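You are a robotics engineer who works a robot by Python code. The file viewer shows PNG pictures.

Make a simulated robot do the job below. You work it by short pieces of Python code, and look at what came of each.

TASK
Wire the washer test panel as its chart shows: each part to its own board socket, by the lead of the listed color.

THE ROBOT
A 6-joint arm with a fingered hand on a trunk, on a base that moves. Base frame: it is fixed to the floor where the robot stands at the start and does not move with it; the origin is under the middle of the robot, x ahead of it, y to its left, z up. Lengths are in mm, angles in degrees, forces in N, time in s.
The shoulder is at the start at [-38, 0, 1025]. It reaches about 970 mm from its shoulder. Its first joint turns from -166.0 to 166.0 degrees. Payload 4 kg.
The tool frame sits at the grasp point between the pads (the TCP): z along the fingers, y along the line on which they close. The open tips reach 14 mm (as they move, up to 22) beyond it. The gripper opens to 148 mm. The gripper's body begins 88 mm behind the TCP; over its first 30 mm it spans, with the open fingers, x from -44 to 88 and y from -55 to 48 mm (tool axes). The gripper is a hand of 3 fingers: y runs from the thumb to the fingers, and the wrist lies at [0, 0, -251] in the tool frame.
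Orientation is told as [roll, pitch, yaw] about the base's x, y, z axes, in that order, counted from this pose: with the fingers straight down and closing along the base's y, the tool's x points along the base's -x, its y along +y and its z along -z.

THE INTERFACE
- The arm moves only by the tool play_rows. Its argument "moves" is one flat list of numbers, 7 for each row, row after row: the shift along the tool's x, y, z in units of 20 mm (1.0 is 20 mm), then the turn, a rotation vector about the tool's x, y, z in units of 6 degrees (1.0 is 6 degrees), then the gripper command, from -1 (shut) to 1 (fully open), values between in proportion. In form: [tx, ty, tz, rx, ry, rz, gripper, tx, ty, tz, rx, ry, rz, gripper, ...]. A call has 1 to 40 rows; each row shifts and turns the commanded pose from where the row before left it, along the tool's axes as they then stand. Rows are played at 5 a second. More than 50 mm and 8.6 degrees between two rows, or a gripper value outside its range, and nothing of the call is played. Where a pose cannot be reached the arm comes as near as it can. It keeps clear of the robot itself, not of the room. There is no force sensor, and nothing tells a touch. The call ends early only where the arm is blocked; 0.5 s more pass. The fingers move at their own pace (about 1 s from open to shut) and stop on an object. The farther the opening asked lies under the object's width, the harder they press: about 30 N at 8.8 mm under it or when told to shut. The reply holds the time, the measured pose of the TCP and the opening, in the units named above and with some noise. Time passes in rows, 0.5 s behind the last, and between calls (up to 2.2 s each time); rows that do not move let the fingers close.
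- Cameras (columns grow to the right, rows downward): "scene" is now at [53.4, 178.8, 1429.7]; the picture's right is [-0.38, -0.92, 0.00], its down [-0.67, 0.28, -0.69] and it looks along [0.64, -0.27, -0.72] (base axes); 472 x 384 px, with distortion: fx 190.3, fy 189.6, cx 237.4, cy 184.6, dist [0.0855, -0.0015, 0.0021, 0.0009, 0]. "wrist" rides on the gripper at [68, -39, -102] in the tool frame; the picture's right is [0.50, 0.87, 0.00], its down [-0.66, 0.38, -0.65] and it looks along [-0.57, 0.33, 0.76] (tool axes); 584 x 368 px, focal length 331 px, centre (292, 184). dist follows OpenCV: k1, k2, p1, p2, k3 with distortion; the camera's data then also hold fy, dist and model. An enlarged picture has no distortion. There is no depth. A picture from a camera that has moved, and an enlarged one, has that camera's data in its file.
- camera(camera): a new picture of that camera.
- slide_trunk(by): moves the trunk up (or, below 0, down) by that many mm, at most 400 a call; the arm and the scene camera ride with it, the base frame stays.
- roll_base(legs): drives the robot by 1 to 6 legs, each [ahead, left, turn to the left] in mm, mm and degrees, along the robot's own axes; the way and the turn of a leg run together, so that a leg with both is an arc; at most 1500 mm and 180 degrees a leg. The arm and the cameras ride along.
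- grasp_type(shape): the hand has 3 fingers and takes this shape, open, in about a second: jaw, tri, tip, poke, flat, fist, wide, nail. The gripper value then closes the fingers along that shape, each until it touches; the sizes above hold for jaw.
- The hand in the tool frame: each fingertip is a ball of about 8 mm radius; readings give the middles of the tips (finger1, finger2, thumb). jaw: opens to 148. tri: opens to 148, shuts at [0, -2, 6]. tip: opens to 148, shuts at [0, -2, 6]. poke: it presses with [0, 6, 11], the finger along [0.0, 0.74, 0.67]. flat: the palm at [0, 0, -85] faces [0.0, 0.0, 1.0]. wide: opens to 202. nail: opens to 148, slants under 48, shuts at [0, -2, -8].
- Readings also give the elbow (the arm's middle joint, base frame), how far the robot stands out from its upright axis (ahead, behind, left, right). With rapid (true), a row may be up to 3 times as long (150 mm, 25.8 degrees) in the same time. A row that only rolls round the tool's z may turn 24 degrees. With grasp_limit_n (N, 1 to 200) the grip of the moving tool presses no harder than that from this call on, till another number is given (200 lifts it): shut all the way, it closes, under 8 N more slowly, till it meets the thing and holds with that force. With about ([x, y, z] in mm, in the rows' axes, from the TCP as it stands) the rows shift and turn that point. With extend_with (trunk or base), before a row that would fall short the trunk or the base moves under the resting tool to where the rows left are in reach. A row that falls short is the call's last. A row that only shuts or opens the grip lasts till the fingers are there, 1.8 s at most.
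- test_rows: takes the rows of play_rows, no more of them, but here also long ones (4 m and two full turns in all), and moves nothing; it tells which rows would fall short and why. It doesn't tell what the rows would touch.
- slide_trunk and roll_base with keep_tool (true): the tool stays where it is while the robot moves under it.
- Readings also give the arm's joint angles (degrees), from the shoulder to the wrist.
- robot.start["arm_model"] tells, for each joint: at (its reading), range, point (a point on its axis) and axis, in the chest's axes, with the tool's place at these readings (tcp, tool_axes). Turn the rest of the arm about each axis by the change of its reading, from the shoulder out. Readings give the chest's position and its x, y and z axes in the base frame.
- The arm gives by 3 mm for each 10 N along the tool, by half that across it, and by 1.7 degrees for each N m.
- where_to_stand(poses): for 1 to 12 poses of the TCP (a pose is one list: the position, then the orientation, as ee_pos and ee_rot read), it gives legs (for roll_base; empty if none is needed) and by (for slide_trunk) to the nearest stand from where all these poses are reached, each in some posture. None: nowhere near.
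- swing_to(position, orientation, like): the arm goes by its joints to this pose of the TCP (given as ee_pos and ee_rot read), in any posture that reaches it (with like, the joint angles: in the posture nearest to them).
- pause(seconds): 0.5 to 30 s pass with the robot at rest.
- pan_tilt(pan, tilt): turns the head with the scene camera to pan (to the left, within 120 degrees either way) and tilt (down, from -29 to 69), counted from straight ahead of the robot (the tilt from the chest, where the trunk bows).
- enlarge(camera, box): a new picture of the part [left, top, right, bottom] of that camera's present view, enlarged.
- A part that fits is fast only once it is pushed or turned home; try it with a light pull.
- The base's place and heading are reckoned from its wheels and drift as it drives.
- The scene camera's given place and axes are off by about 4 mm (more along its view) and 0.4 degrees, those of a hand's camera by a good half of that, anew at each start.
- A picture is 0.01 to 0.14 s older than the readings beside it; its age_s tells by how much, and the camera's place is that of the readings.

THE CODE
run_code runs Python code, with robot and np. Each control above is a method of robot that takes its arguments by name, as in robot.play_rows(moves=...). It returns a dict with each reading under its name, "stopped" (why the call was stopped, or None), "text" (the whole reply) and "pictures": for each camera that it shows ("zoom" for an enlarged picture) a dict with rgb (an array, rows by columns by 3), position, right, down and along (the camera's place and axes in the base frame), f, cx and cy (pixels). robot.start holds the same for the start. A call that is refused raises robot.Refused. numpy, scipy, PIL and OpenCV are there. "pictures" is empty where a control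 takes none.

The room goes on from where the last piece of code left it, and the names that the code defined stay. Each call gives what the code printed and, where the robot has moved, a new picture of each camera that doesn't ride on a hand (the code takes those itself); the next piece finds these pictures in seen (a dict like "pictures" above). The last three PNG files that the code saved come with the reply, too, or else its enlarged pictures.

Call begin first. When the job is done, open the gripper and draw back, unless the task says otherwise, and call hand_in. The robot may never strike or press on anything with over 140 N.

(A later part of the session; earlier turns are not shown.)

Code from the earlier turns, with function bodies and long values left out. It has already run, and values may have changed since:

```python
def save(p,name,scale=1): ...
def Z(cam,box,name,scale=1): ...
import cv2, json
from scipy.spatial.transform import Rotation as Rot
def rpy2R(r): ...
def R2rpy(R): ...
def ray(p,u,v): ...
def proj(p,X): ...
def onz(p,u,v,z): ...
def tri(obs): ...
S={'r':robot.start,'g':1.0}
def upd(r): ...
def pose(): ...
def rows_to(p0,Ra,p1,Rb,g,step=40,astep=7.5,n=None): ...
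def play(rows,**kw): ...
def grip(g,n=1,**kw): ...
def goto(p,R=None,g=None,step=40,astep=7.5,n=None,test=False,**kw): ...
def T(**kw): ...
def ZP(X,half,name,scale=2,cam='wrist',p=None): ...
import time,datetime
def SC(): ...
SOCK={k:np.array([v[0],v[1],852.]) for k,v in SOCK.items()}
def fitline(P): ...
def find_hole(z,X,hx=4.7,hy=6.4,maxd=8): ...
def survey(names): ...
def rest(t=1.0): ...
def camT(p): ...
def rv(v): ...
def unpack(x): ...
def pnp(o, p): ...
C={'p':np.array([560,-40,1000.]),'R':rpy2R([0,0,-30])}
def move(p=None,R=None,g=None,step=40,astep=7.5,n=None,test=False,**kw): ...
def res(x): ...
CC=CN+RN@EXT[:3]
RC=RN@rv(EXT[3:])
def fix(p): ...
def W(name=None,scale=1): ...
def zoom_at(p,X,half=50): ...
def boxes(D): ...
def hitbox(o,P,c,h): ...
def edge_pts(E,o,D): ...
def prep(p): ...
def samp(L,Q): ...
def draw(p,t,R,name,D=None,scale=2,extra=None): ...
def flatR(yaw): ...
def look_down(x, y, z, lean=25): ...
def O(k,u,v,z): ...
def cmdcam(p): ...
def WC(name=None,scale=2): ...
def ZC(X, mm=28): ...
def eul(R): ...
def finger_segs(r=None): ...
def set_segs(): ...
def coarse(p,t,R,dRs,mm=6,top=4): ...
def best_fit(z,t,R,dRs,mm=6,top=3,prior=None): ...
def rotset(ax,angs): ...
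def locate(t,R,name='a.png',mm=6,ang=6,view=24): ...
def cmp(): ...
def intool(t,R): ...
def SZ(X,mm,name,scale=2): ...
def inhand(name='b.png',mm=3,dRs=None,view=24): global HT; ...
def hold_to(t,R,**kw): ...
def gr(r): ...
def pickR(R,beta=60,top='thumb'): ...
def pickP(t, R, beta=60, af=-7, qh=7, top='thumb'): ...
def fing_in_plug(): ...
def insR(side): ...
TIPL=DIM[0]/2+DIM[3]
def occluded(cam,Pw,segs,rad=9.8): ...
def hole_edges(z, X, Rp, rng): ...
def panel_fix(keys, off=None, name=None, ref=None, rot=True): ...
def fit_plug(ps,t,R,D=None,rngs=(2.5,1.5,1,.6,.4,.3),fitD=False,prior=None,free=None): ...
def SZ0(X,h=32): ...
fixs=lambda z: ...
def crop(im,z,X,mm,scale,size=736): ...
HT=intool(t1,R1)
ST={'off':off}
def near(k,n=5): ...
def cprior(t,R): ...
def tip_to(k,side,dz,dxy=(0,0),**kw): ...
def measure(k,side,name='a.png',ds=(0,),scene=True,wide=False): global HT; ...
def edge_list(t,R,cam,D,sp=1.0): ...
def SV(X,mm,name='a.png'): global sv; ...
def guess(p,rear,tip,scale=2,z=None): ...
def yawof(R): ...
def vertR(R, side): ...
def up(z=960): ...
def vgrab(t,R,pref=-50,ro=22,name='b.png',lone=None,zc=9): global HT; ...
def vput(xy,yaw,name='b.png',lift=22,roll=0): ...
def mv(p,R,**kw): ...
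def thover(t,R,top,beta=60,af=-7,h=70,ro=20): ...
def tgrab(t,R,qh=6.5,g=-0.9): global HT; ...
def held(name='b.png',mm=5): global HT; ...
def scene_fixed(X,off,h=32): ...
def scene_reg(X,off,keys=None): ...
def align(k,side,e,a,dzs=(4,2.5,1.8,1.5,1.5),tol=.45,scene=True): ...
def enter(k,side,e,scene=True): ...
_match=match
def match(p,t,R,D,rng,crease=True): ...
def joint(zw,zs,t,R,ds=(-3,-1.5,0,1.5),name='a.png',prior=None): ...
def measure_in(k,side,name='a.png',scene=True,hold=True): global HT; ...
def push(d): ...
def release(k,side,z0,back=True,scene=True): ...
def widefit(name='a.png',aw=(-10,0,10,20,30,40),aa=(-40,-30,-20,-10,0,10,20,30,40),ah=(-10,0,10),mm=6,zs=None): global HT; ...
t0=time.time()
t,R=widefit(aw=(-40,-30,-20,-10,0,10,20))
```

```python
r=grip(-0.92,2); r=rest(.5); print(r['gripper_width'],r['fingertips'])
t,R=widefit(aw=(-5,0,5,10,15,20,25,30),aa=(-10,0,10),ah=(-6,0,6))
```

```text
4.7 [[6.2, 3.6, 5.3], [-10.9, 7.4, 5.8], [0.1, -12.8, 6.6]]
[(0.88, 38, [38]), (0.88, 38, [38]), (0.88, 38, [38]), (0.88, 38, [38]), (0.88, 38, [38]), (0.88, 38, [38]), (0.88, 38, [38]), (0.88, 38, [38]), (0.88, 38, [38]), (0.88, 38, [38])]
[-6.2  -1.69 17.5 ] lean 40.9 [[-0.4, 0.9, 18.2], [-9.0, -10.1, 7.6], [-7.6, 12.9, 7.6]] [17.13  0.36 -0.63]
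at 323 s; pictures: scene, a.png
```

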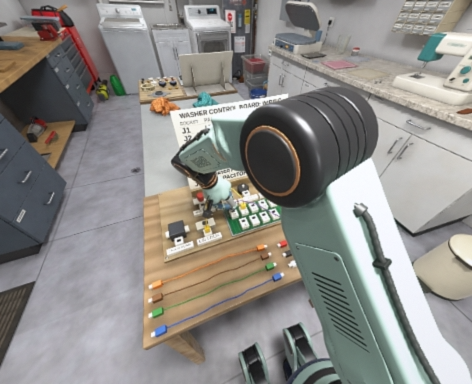

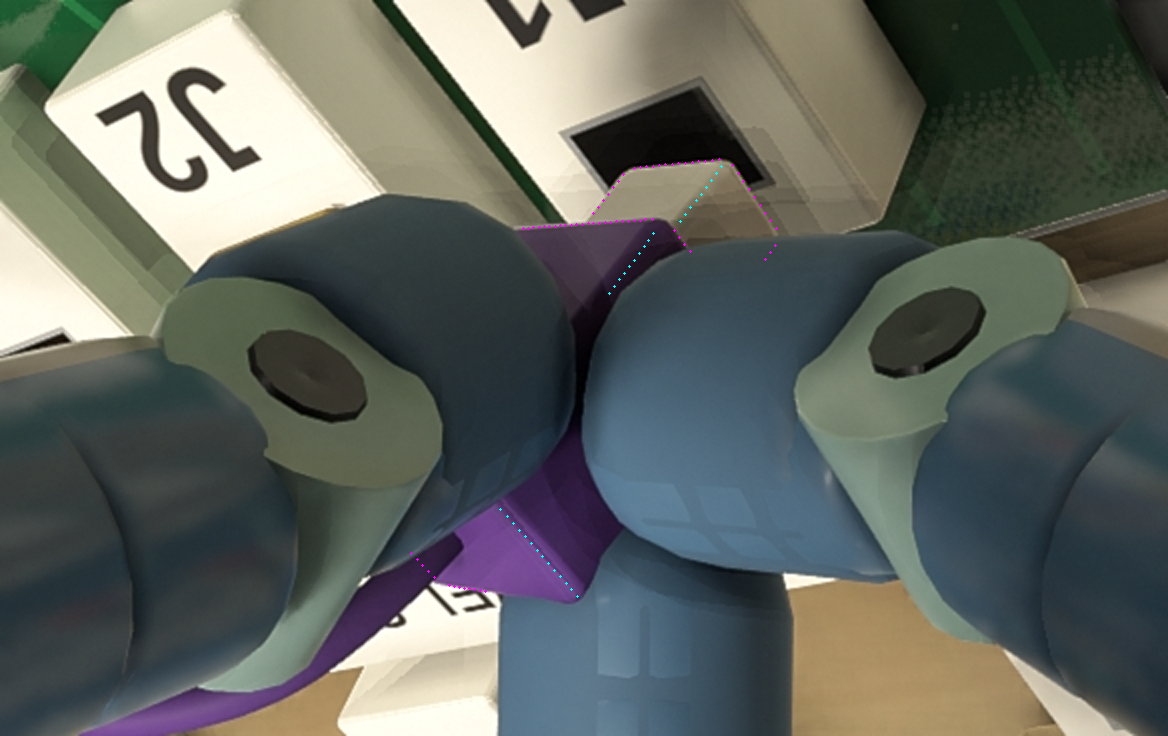

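```python
HT=(HT[0]-2.3*RC[:,2],HT[1])
move(C['p']+[0,0,12]); move(C['p']+[-110,0,10],step=20)
hold_to([535,110,890],flatR(85)); rest(.5)
t,R=widefit(aw=(-30,-20,-10,0,10,20,30),aa=(-10,0,10),ah=(-6,0,6)); print(t,eul(R))
SV([560,0,860],220,'b.png');
```

```text
[(0.85, 44, [44]), (0.81, 42, [42]), (0.81, 42, [42]), (0.81, 42, [42]), (0.81, 42, [42]), (0.81, 42, [42]), (0.81, 42, [42]), (0.81, 42, [42]), (0.8, 41, [41]), (0.8, 41, [41])]
[-6.   -2.44 17.9 ] lean 42.6 [[1.7, -0.1, 19.2], [-7.7, -12.2, 7.5], [-7.8, 12.1, 8.0]] [91.63 -4.   -5.27]
[535.62 110.91 887.86] [ 0.87 -1.68 84.11]
at 328 s; pictures: scene, a.png, b.png
```

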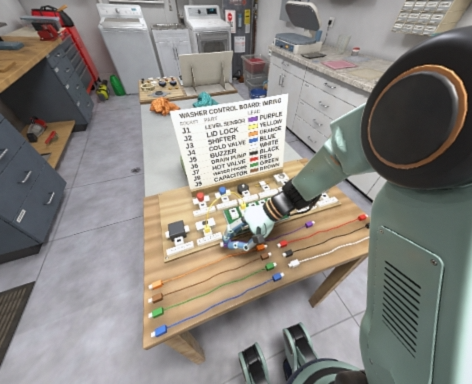

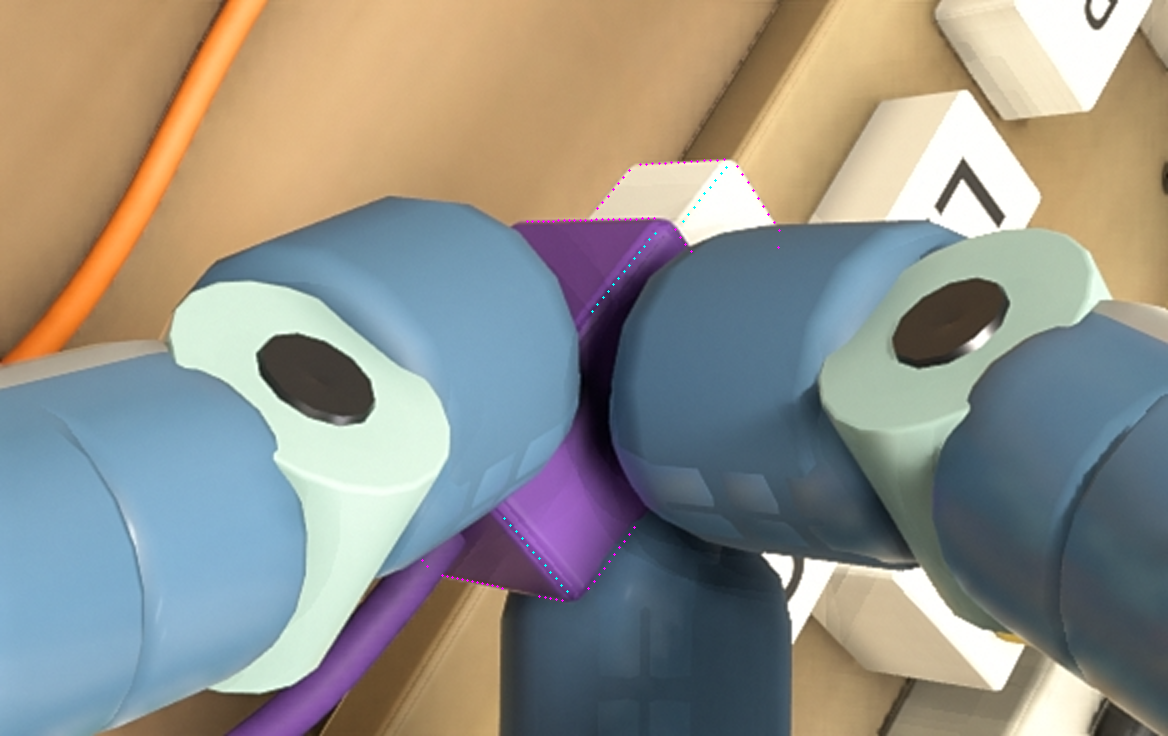

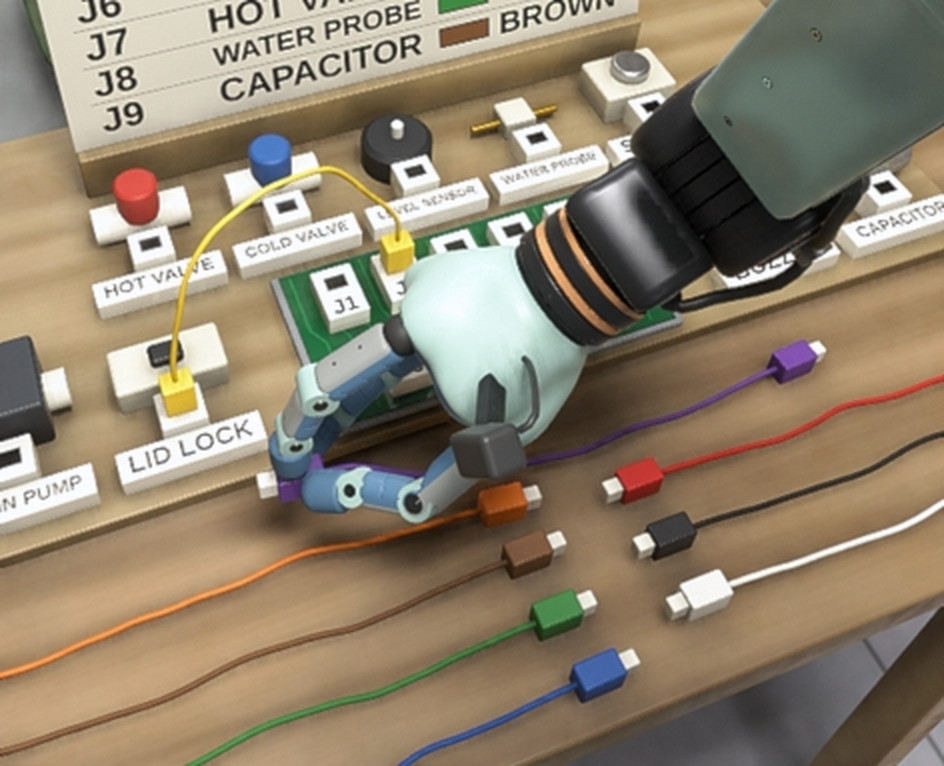

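```python
hold_to([533,135,845],flatR(74),step=20); hold_to([533,135,827.5],flatR(74),step=6); rest(.5)
grip(gr(21)); move(C['p']+[0,0,26],step=10); rest(.5)
t,R=locate(np.array([533,135,827.]),flatR(74),'b.png',mm=8,ang=12)
move(C['p']+[-10,0,90]); mv([500,110,960],[0,0,-110])
t,R=thover(t,R,'thumb',beta=60); print(S['r']['joint angles'],C['p']+C['R']@CC); WC('c.png');
```

```text
plug [534.51 136.15 829.18] [ 7.59  6.38 84.64] (0.96, 68, [68])
plug [533.15 135.65 829.93] [ 7.71  6.14 84.43] (0.94, 51, [51])
[13.5, 23.9, 0.0, 130.9, 75.3, 65.5, 15.4] [593.89  51.54 947.25]
at 341 s; pictures: scene, b.png, a.png, c.png
```

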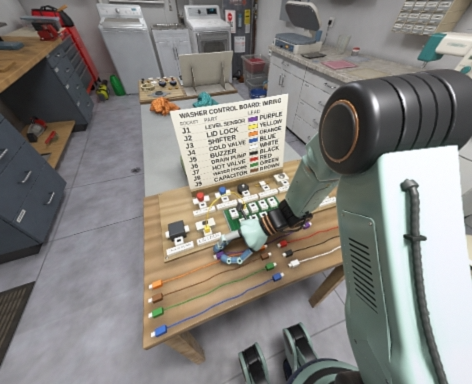

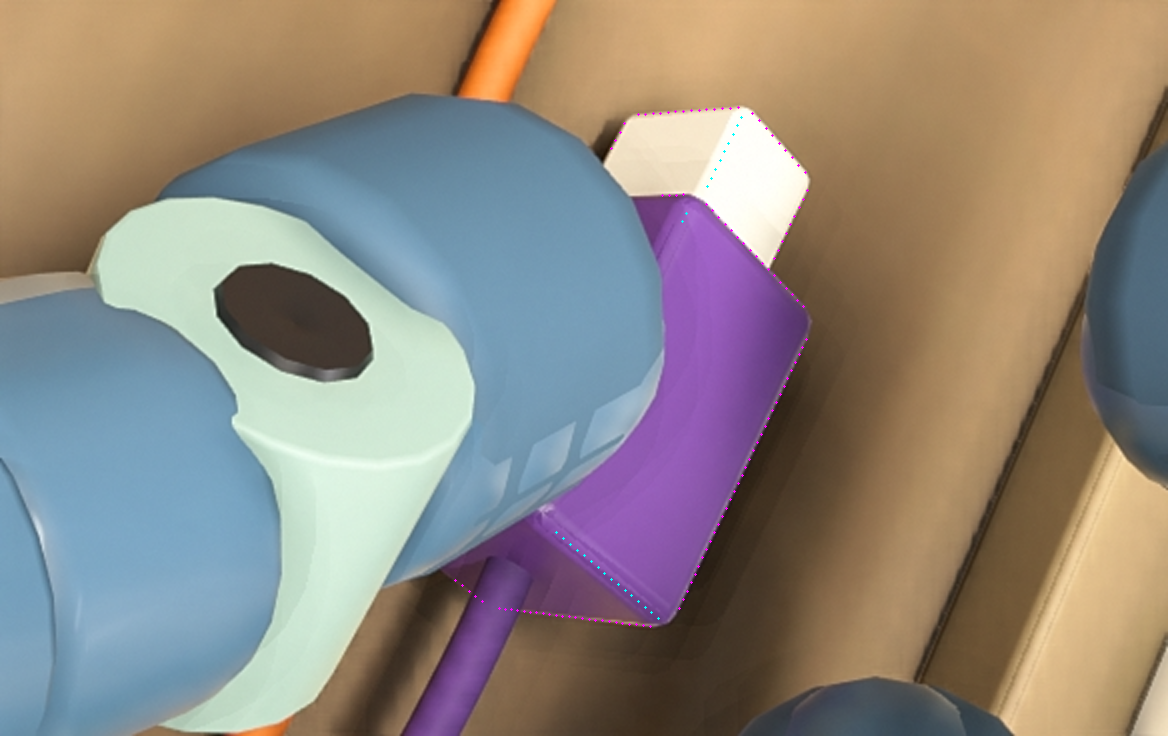

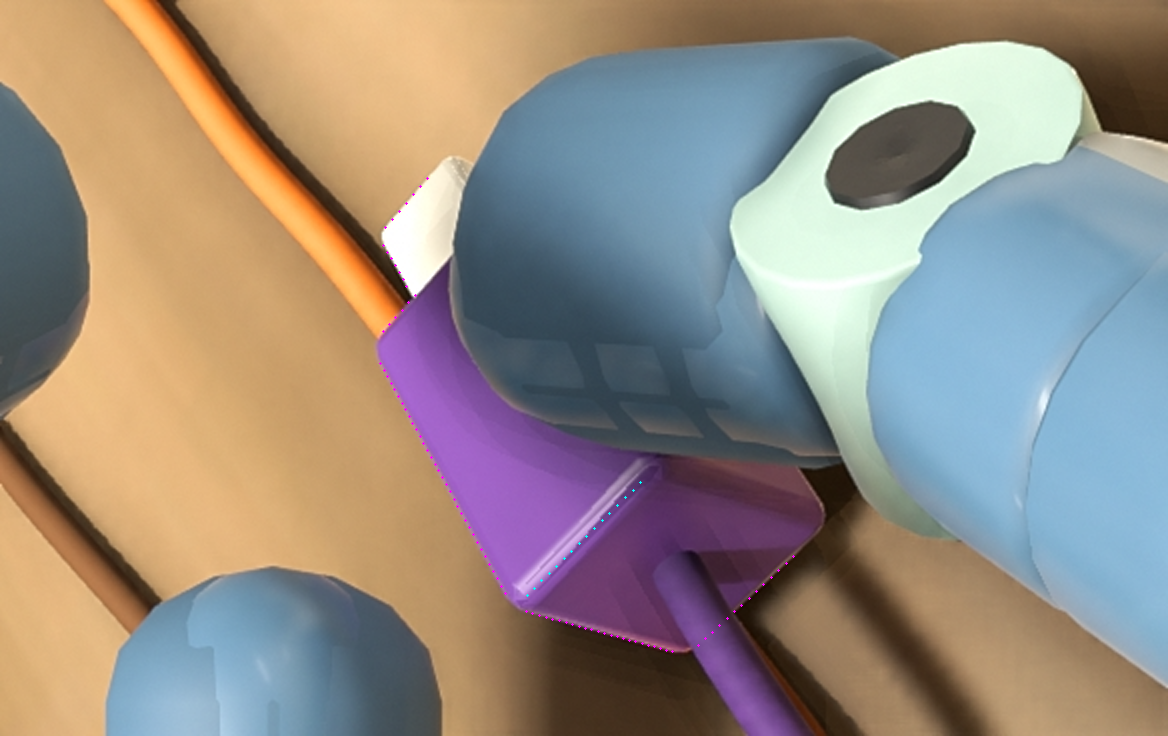

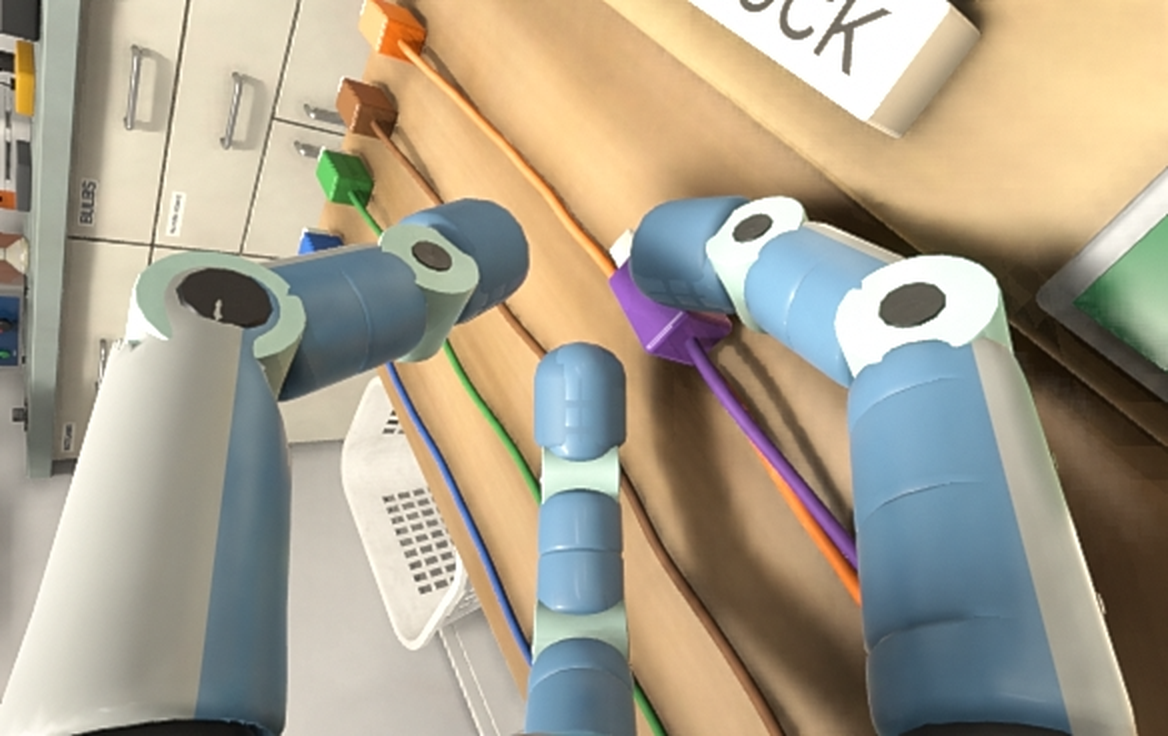

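```python
ST['pick']['beta']=58
o=tgrab(t,R,g=-0.9,qh=5.5); WC('c.png');
```

```text
plug [533.09 135.92 829.31] [ 7.52  6.02 83.88] (0.98, 81, [81])
plug [532.87 136.45 828.26] [ 7.31  6.18 84.17] (0.97, 73, [73])
open [[-8.1, -17.8, -0.7], [-8.1, 16.6, -4.7], [4.6, 3.0, 23.2]]
[(35.0, -0.0), (35.0, -0.0), (35.0, -0.0), (35.0, -0.0)] (0.9, 35, [35])
held [-1.14  4.99 10.16] lean 21.7 [[-5.5, -12.2, 4.2], [-5.0, 11.1, 3.0], [-2.8, -1.0, 14.7]] 14.8
at 347 s; pictures: scene, a.png, b.png, c.png
```

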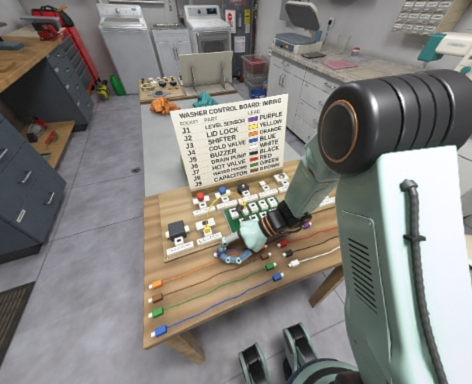

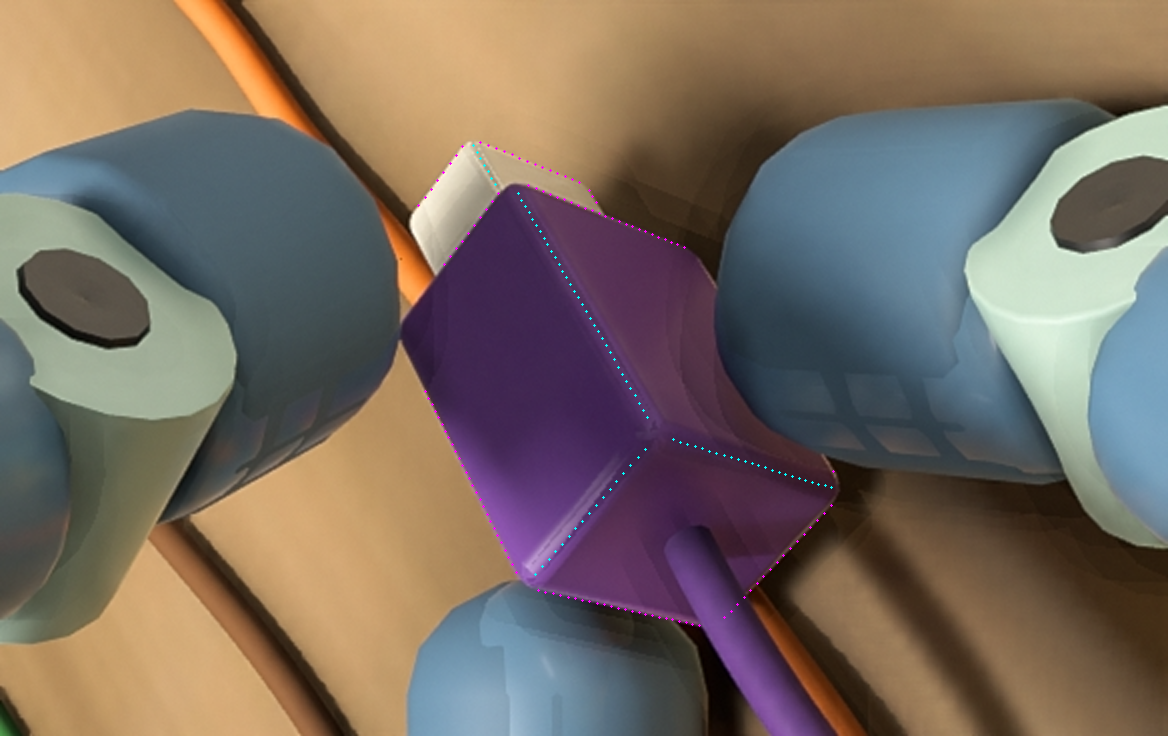

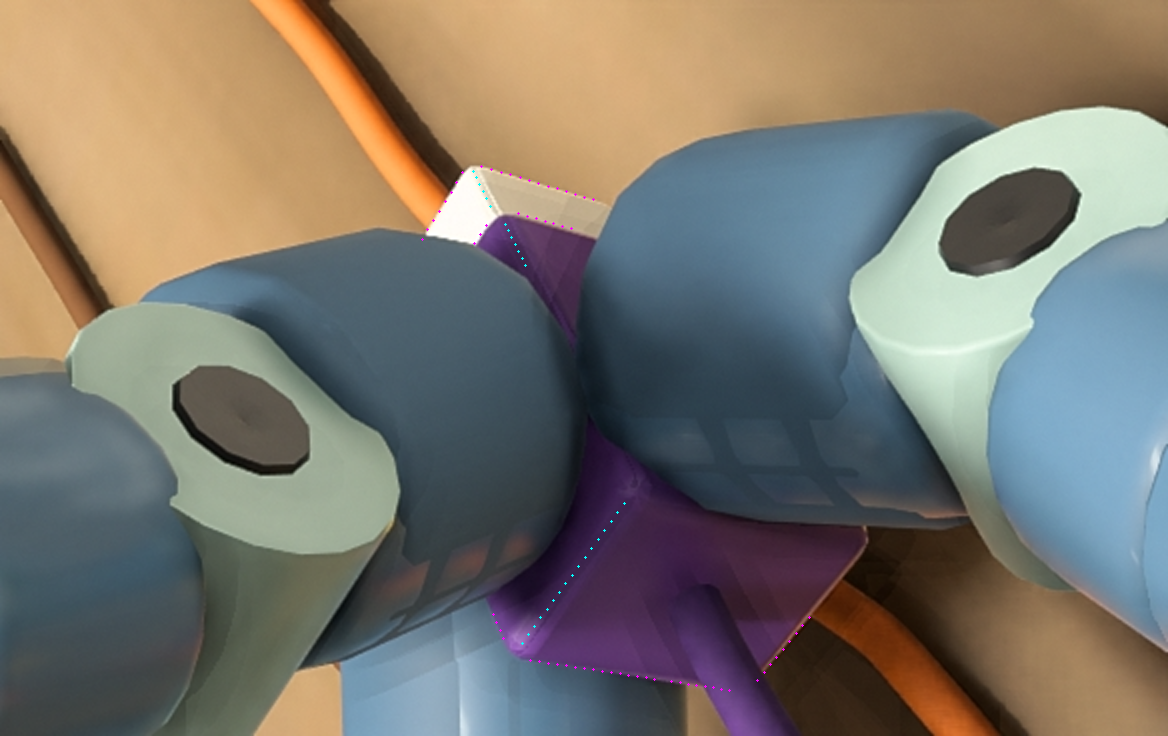

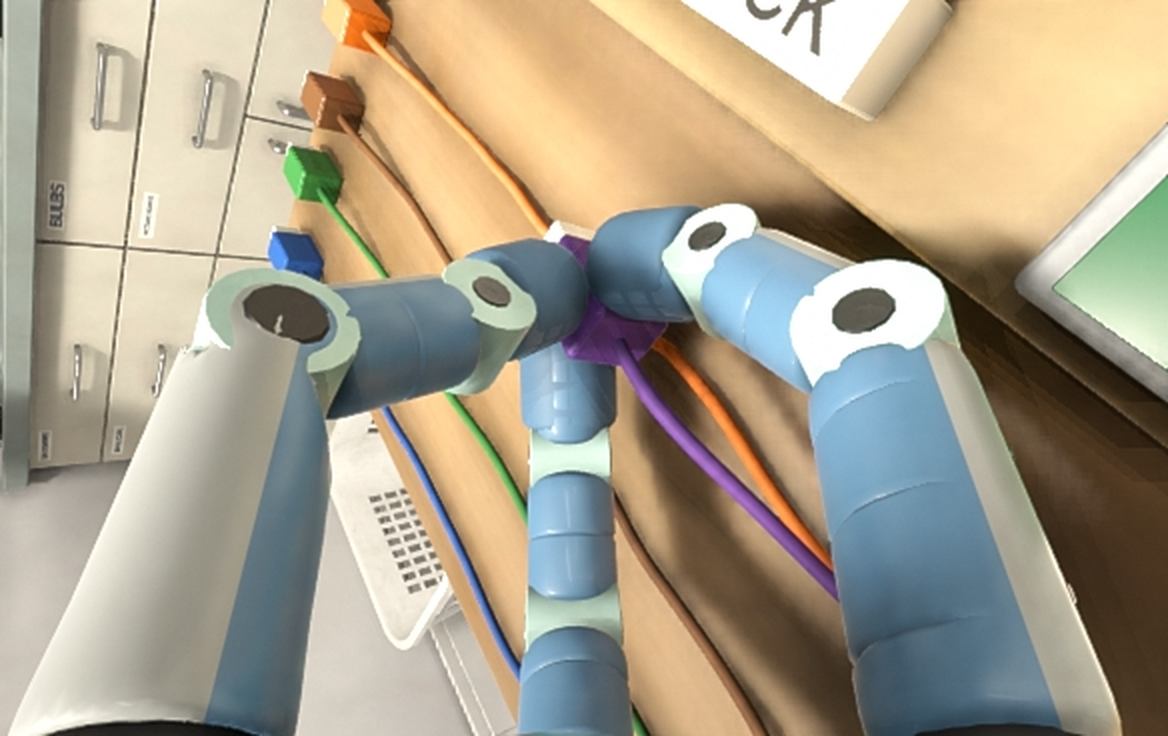

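```python
move(C['p']+[0,0,10],step=8); rest(.5)
SV([535,135,840],60,'a.png'); WC('c.png');
```

```text
at 348 s; pictures: scene, a.png, c.png
```

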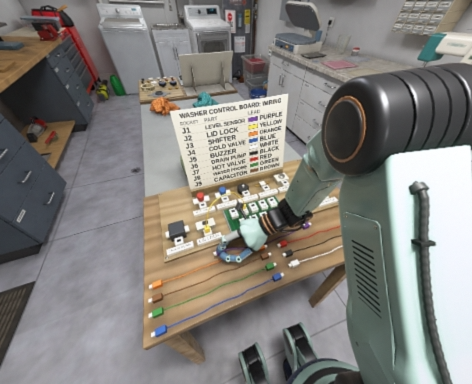

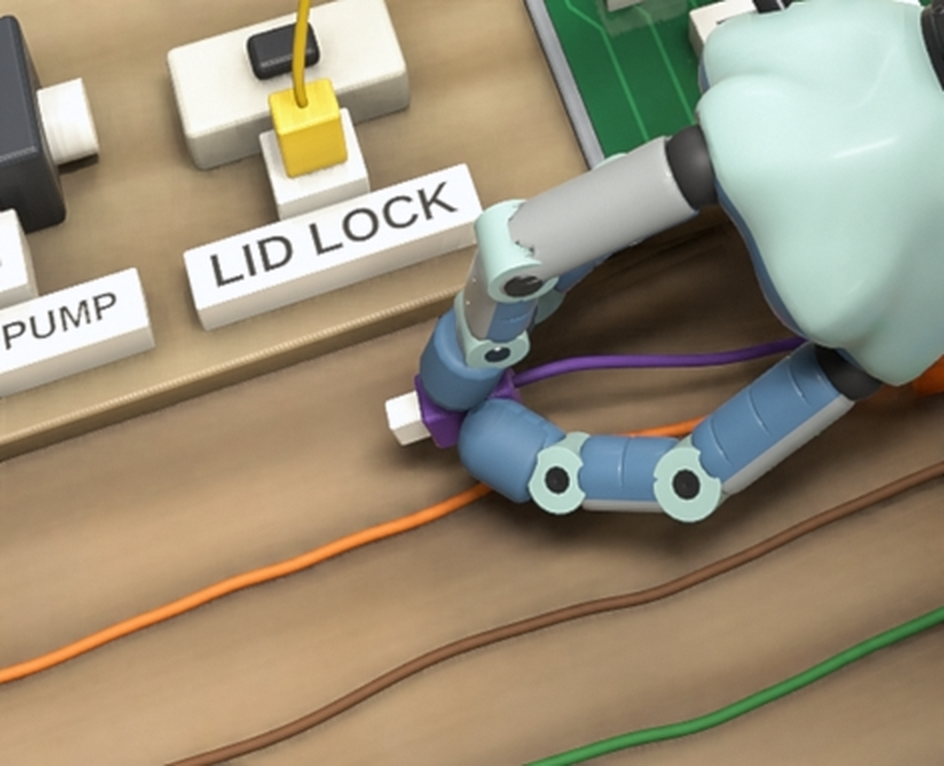

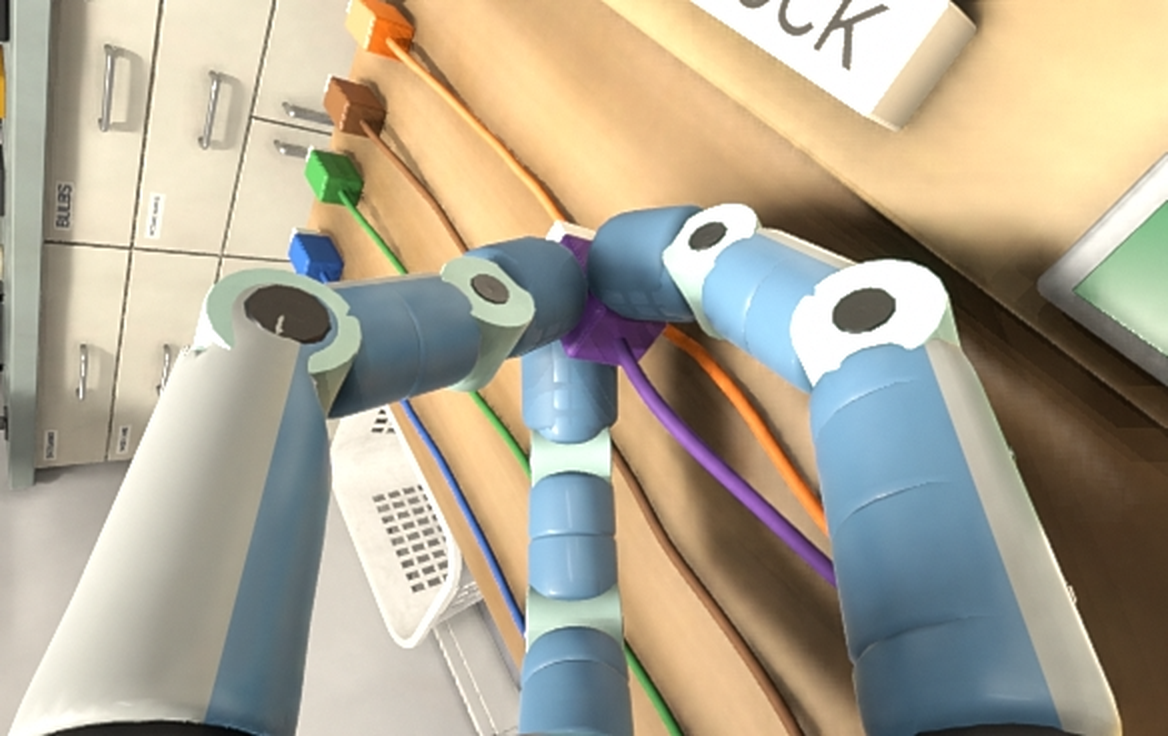

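```python
ST['off']=np.array([0.,-1,0]); ST['v']=False
hold_to([535,90,905],flatR(88),step=25)
print(hold_to([520,47,925],insR(1),test=True)[:100])
hold_to([520,47,925],insR(1))
hold_to(SOCK['J1']+[-50,0,TIPL+48],insR(1),step=20); hold_to(SOCK['J1']+[0,0,TIPL+45],insR(1),step=12); tip_to('J1',1,9,step=12); rest(.5)
e,a=measure('J1',1,wide=True); WC('c.png'); SV([640,0,880],170,'b.png');
```

```text
every row is in reach
fingertips at the last pose, as now bent (base frame): [[532.0, 51.0, 931.0], 
panel [-0.57 -2.42 -0.62] [-0.07  0.11  0.01] {'J1': 39, 'J7': 10, 'level': 56}
scene check [[0.1, 0.1], [0.1, 0.0], [0.1, 0.1], [0.2, -0.0]]
TIP [0.17 0.81 8.83] TILT [-0.61 -0.45 -1.16] fingers [[-5.7, -12.5, 4.1], [-6.3, 10.2, 4.4], [-4.4, -1.5, 14.9]] w 13.7
at 358 s; pictures: scene, a.png, c.png, b.png
```

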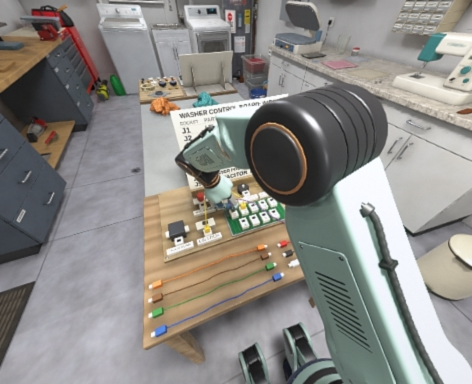

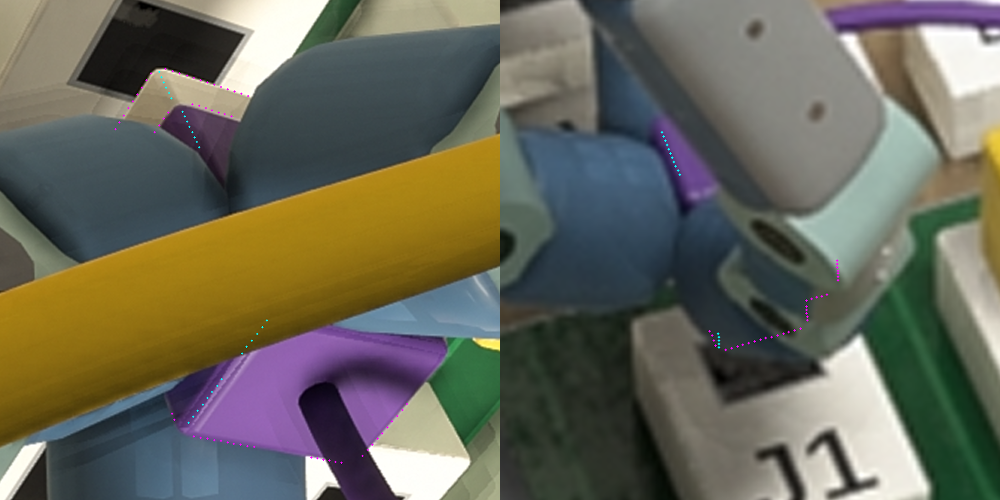

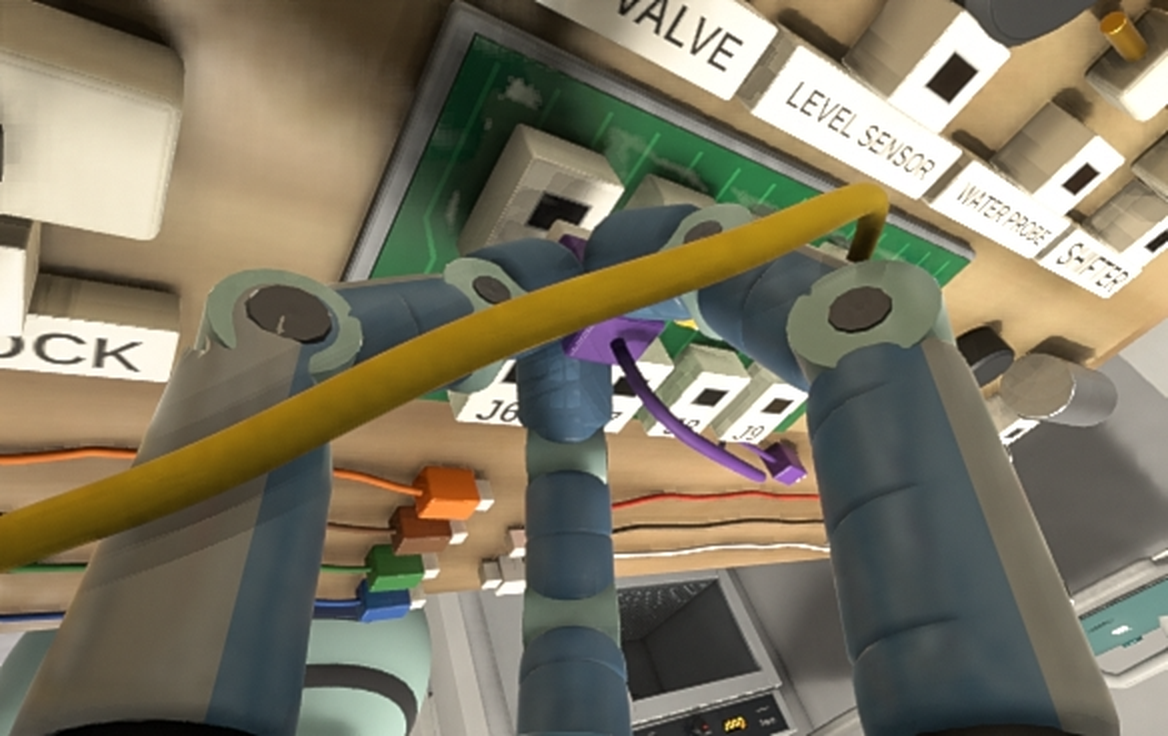

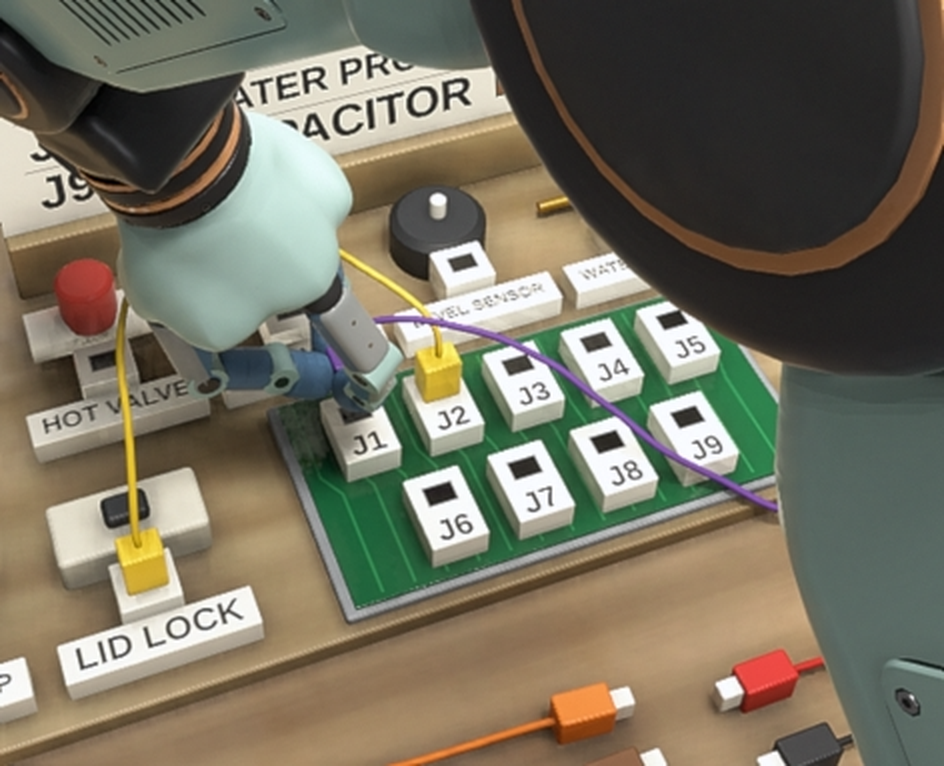

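```python
def colmask(p,c):
    key='cm_'+c
    if key not in p:
        hsv=cv2.cvtColor(cv2.GaussianBlur(p['rgb'],(0,0),.8).astype(np.float32)/255,cv2.COLOR_RGB2HSV); h,s,v=hsv[...,0],hsv[...,1],hsv[...,2]
        m={'yellow':(h>35)&(h<68)&(s>.35),'orange':(h>8)&(h<40)&(s>.45),'brown':(h>5)&(h<38)&(s>.2),'purple':(h>252)&(h<335)&(s>.15),
           'red':((h<14)|(h>335))&(s>.35),'green':(h>85)&(h<150)&(s>.3),'blue':(h>212)&(h<245)&(s>.42),'black':(v<.5)&((s<.3)|(v<.1)),'white':(s<.3)&(v>.25)&~((h>130)&(h<240)&(s>.12)),
           'tip':(s<.5)&(v>.15)&~((h>130)&(h<240)&(s>.15))}[c]
        p[key]=m
    return p[key]
def match(p,t,R,D,rng,crease=True):
    E,q,nn,w,ppm,o=_match(p,t,R,D,rng,crease)
    if len(E)==0: return E,q,nn,w,ppm,o
    sc=p['rgb'].shape[1]==472
    if ST.get('col'):
        P,_=edge_pts(E,R.T@(p['position']-t),D); cen=np.where(E[:,:1]>0,[[16.5,0,0]],[[0,0,0]]); uv=proj(p,t+P@R.T); uc=proj(p,t+cen@R.T)
        sgn=np.sign(((uc-uv)*nn).sum(1)); Q=q+nn*sgn[:,None]*max(2.2,.7*ppm); H_,W_=p['rgb'].shape[:2]
        iy,ix=np.clip(Q[:,1],0,H_-1).astype(int),np.clip(Q[:,0],0,W_-1).astype(int)
        ok=np.where(E[:,0]>0,colmask(p,'tip')[iy,ix]&(not sc),colmask(p,ST['col'])[iy,ix]); w=w*ok
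    if crease: w=w*(.55 if sc else np.where(E[:,0]==1,1.4,1)*np.where(E[:,7]>0,1,.6))
    return E,q,nn,w,ppm,o
FT=[]
def cprior(t,R):
    ft=np.mean(FT[-6:],0) if FT else np.array(S['r']['fingertips'])
    F=(C['p']+ft@C['R'].T-t)@R; top=ST.get('top',2); sd=[i for i in range(3) if i!=top]
    exp=9+np.clip(np.abs(F[sd,1]).mean()-7,4,6)+.7
    return np.array([(F[sd,1].mean())/.5,(abs(F[top,2])-exp)/1.1])*ST.get('pw',1)
_measure=measure
def measure(k,side,name='a.png',ds=(0,),scene=True,wide=False):
    f=np.array(S['r']['fingertips'])
    if FT and np.abs(np.mean(FT[-6:],0)-f).max()>2: FT.clear()
    FT.append(f); e,a=_measure(k,side,name,ds,scene,wide); print('   q',ST['q']); return e,a
ST['col']='purple'; ST['pw']=3
e,a=measure('J1',1,ds=(-2,-1,0))
```

```text
panel [-0.58 -2.44 -0.65] [-0.09  0.12  0.02] {'J1': 40, 'J7': 10, 'level': 56}
scene check [[0.1, 0.1], [0.1, 0.0], [0.1, 0.1], [0.2, -0.0]]
TIP [0.78 1.4  9.95] TILT [-2.53  0.43  0.25] fingers [[-4.9, -11.6, 2.4], [-5.2, 11.1, 3.3], [-3.8, -0.9, 13.5]] w 13.7
   q (0.59, 30, [30, 0])
at 358 s; pictures: a.png
```

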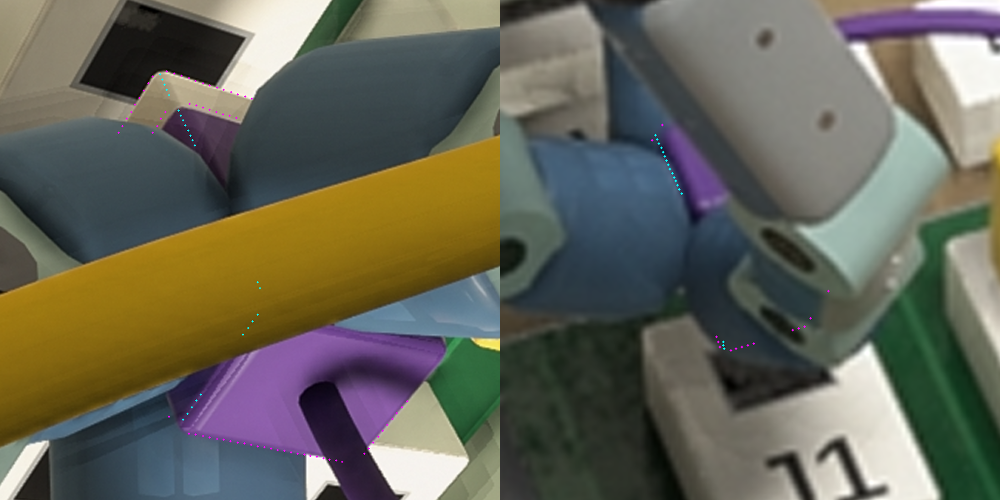

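```python
def align(k,side,e,a,dzs=(4,2.2,1.8,1.8,1.8),tol=.55,scene=True):
    for i,dz in enumerate(dzs):
        if np.abs(a).max()>2: tip_to(k,side,dz,n=2)
        else: move(C['p']+[-e[0]*(1 if i==0 else .7),-e[1]*(1 if i==0 else .7),dz-e[2]])
        rest(.5); e,a=measure(k,side,scene=scene)
        if np.abs(e[:2]).max()<tol and np.abs(a).max()<2.5 and e[2]<3.2: break
    return e,a
def enter(k,side,e,scene=True):
    move(C['p']+[-.4*e[0],-.4*e[1],-e[2]-5],n=3); ST['off']=ST['off']+[0,0,-1]; rest(.5); return measure_in(k,side,'b.png',scene=scene)
e,a=align('J1',1,e,a)
if np.abs(e[:2]).max()<.7: e=enter('J1',1,e)
```

```text
panel [-1.45 -1.48 -1.39] [-0.32  0.17 -0.19] {'J1': 27, 'J7': 26, 'level': 56}
scene check [[0.1, 0.1], [0.1, 0.0], [0.1, 0.1], [0.3, 0.1]]
TIP [ 0.87 -0.93  4.7 ] TILT [ 0.36 -0.09 -0.08] fingers [[-4.9, -11.6, 2.6], [-5.2, 11.0, 3.4], [-3.7, -0.9, 13.6]] w 13.7
   q (0.56, 28, [28, 0])
panel [-1.13 -1.18 -0.9 ] [-0.36  0.17 -0.18] {'J1': 26, 'J7': 33, 'level': 56}
scene check [[0.1, 0.1], [0.1, 0.0], [0.1, 0.1]]
TIP [-0.07 -0.59  1.73] TILT [ 0.34 -0.03 -0.02] fingers [[-4.9, -11.6, 2.6], [-5.2, 11.0, 3.4], [-3.7, -0.9, 13.6]] w 13.7
   q (0.59, 29, [29, 0])
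panel [-1.34 -1.73 -0.82] [-0.37  0.2  -0.21] {'J1': 23, 'J7': 35, 'level': 56}
scene check [[0.1, 0.1], [0.1, 0.0], [0.1, 0.1]]
TIP [0.19 0.36 1.72] TILT [ 0.3  -0.03  0.01] fingers [[-4.9, -11.6, 2.5], [-5.2, 11.0, 3.4], [-3.7, -0.9, 13.6]] w 13.7
   q (0.59, 29, [29, 0])
panel [-1.48 -1.55 -2.79] [-0.32  0.18 -0.11] {'J7': 40, 'level': 56, 'J8': 56}
scene check [[0.0, 0.0], [-0.0, -0.2], [-0.0, -0.1]]
IN [-0.1  -0.04 -2.46] TILT [ 0.03  0.73 -0.22] (0.68, 21, [21, 0]) [[-4.5, -11.6, 2.5], [-4.5, 11.0, 3.3], [-3.2, -0.9, 13.6]]
at 363 s; pictures: scene, a.png, b.png
```

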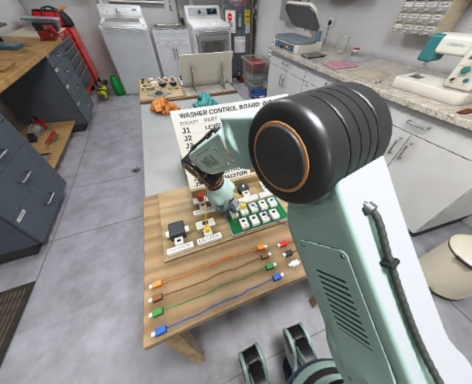

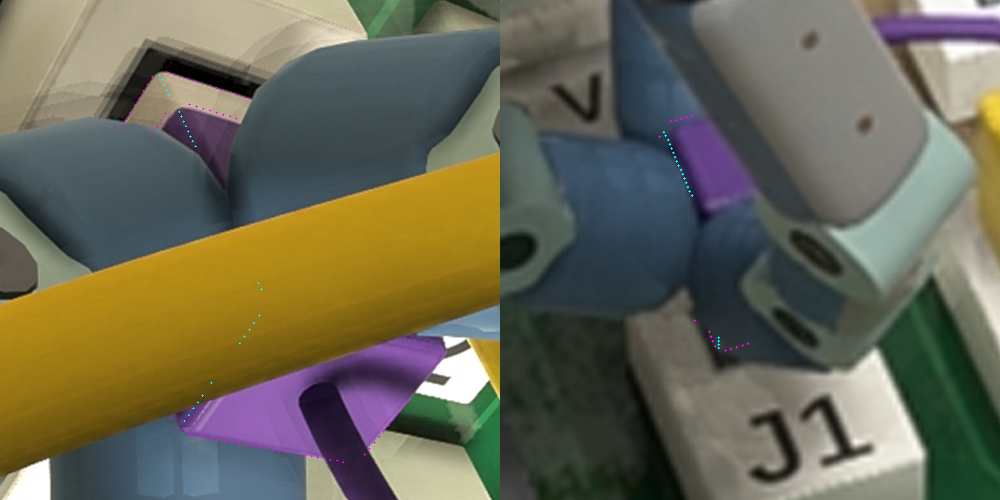

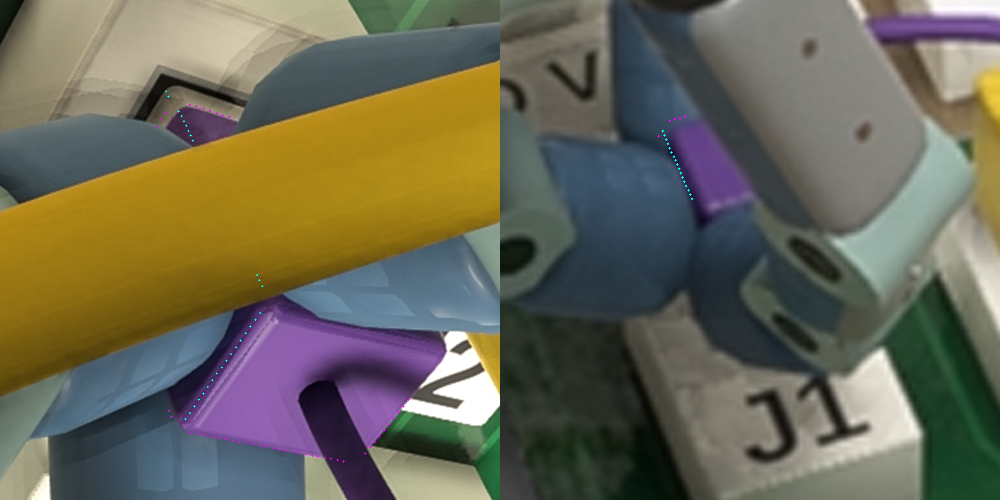

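```python
def seat(k,side,z0,scene=True,steps=(7,4),shut=-1):
    grip(shut,2)
    for d in steps:
        push(d); e=measure_in(k,side,'a.png',scene=scene)
    for i in range(2):
        if z0-ST['off'][2]>4.8: break
        push(2); e=measure_in(k,side,'a.png',scene=scene)
    print('arm give',round(z0-ST['off'][2],1)); return e
e=seat('J1',1,-0.9)
```

```text
panel [-1.64 -2.33 -5.85] [-0.32  0.28 -0.15] {'J7': 41, 'level': 56, 'J8': 55}
scene check [[-0.0, -0.2], [-0.0, -0.5], [-0.2, -0.3], [0.0, -0.1]]
IN [ 0.02 -0.04 -5.12] TILT [ 0.22 -0.03 -0.31] (0.81, 22, [22, 0]) [[-3.0, -12.0, 3.4], [-2.2, 11.3, 5.0], [-3.0, -0.8, 11.7]]
panel [-1.89 -2.62 -6.02] [-0.27  0.27 -0.15] {'J7': 46, 'level': 56, 'J8': 49}
scene check [[-0.0, -0.2], [-0.0, -0.5], [-0.0, -0.4]]
IN [ 0.03 -0.04 -8.85] TILT [-0.12  0.26 -0.68] (0.76, 19, [19, 0]) [[-3.0, -12.0, 3.7], [-2.1, 11.2, 5.1], [-3.0, -0.9, 11.9]]
arm give 5.1
at 366 s; pictures: scene, a.png
```

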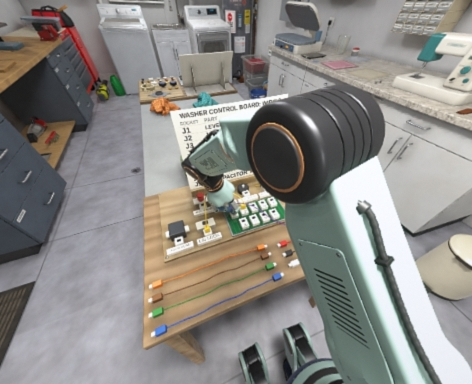

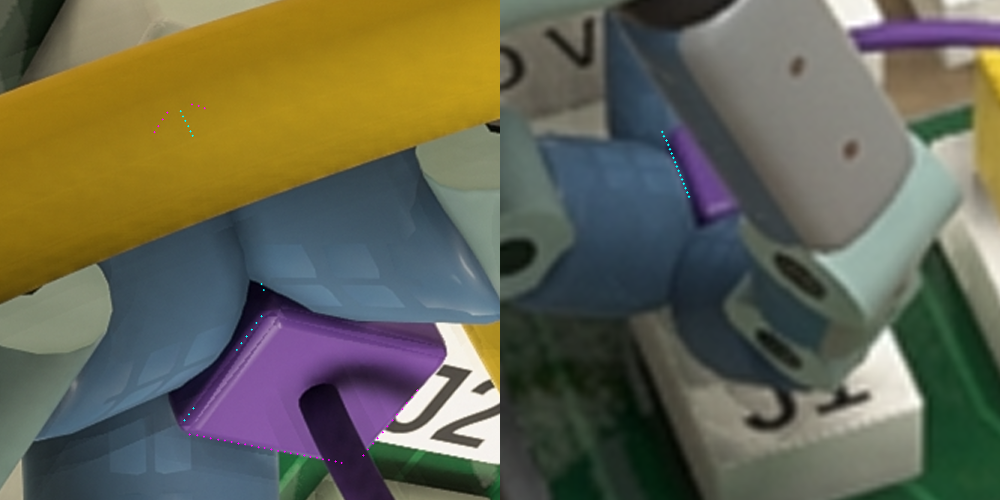

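```python
push(3); e=measure_in('J1',1,'a.png')
e=release('J1',1,-0.9,back=False)
```

```text
panel [-2.07 -3.46 -7.33] [-0.27  0.31 -0.14] {'J7': 45, 'level': 56, 'J8': 51}
scene check [[0.1, -0.3], [0.1, -0.7], [0.1, -0.6]]
IN [ 0.02 -0.05 -9.2 ] TILT [-0.28  0.48 -0.96] (0.76, 19, [19, 0]) [[-1.7, -12.1, 4.5], [-0.5, 10.7, 6.4], [-3.2, -1.3, 13.0]]
panel [-1.24 -0.97 -1.01] [-0.36  0.13 -0.11] {'J7': 46, 'level': 46, 'J8': 48}
scene check [[0.2, 0.2], [0.1, 0.0], [0.1, 0.1]]
IN [-0.12 -0.27 -8.83] TILT [ 1.16  0.95 -0.94] (0.43, 48, [36, 12]) [[-2.0, -17.7, -4.0], [-1.5, 17.1, -4.0], [9.0, 0.2, 23.6]]
at 371 s; pictures: scene, a.png, b.png
```

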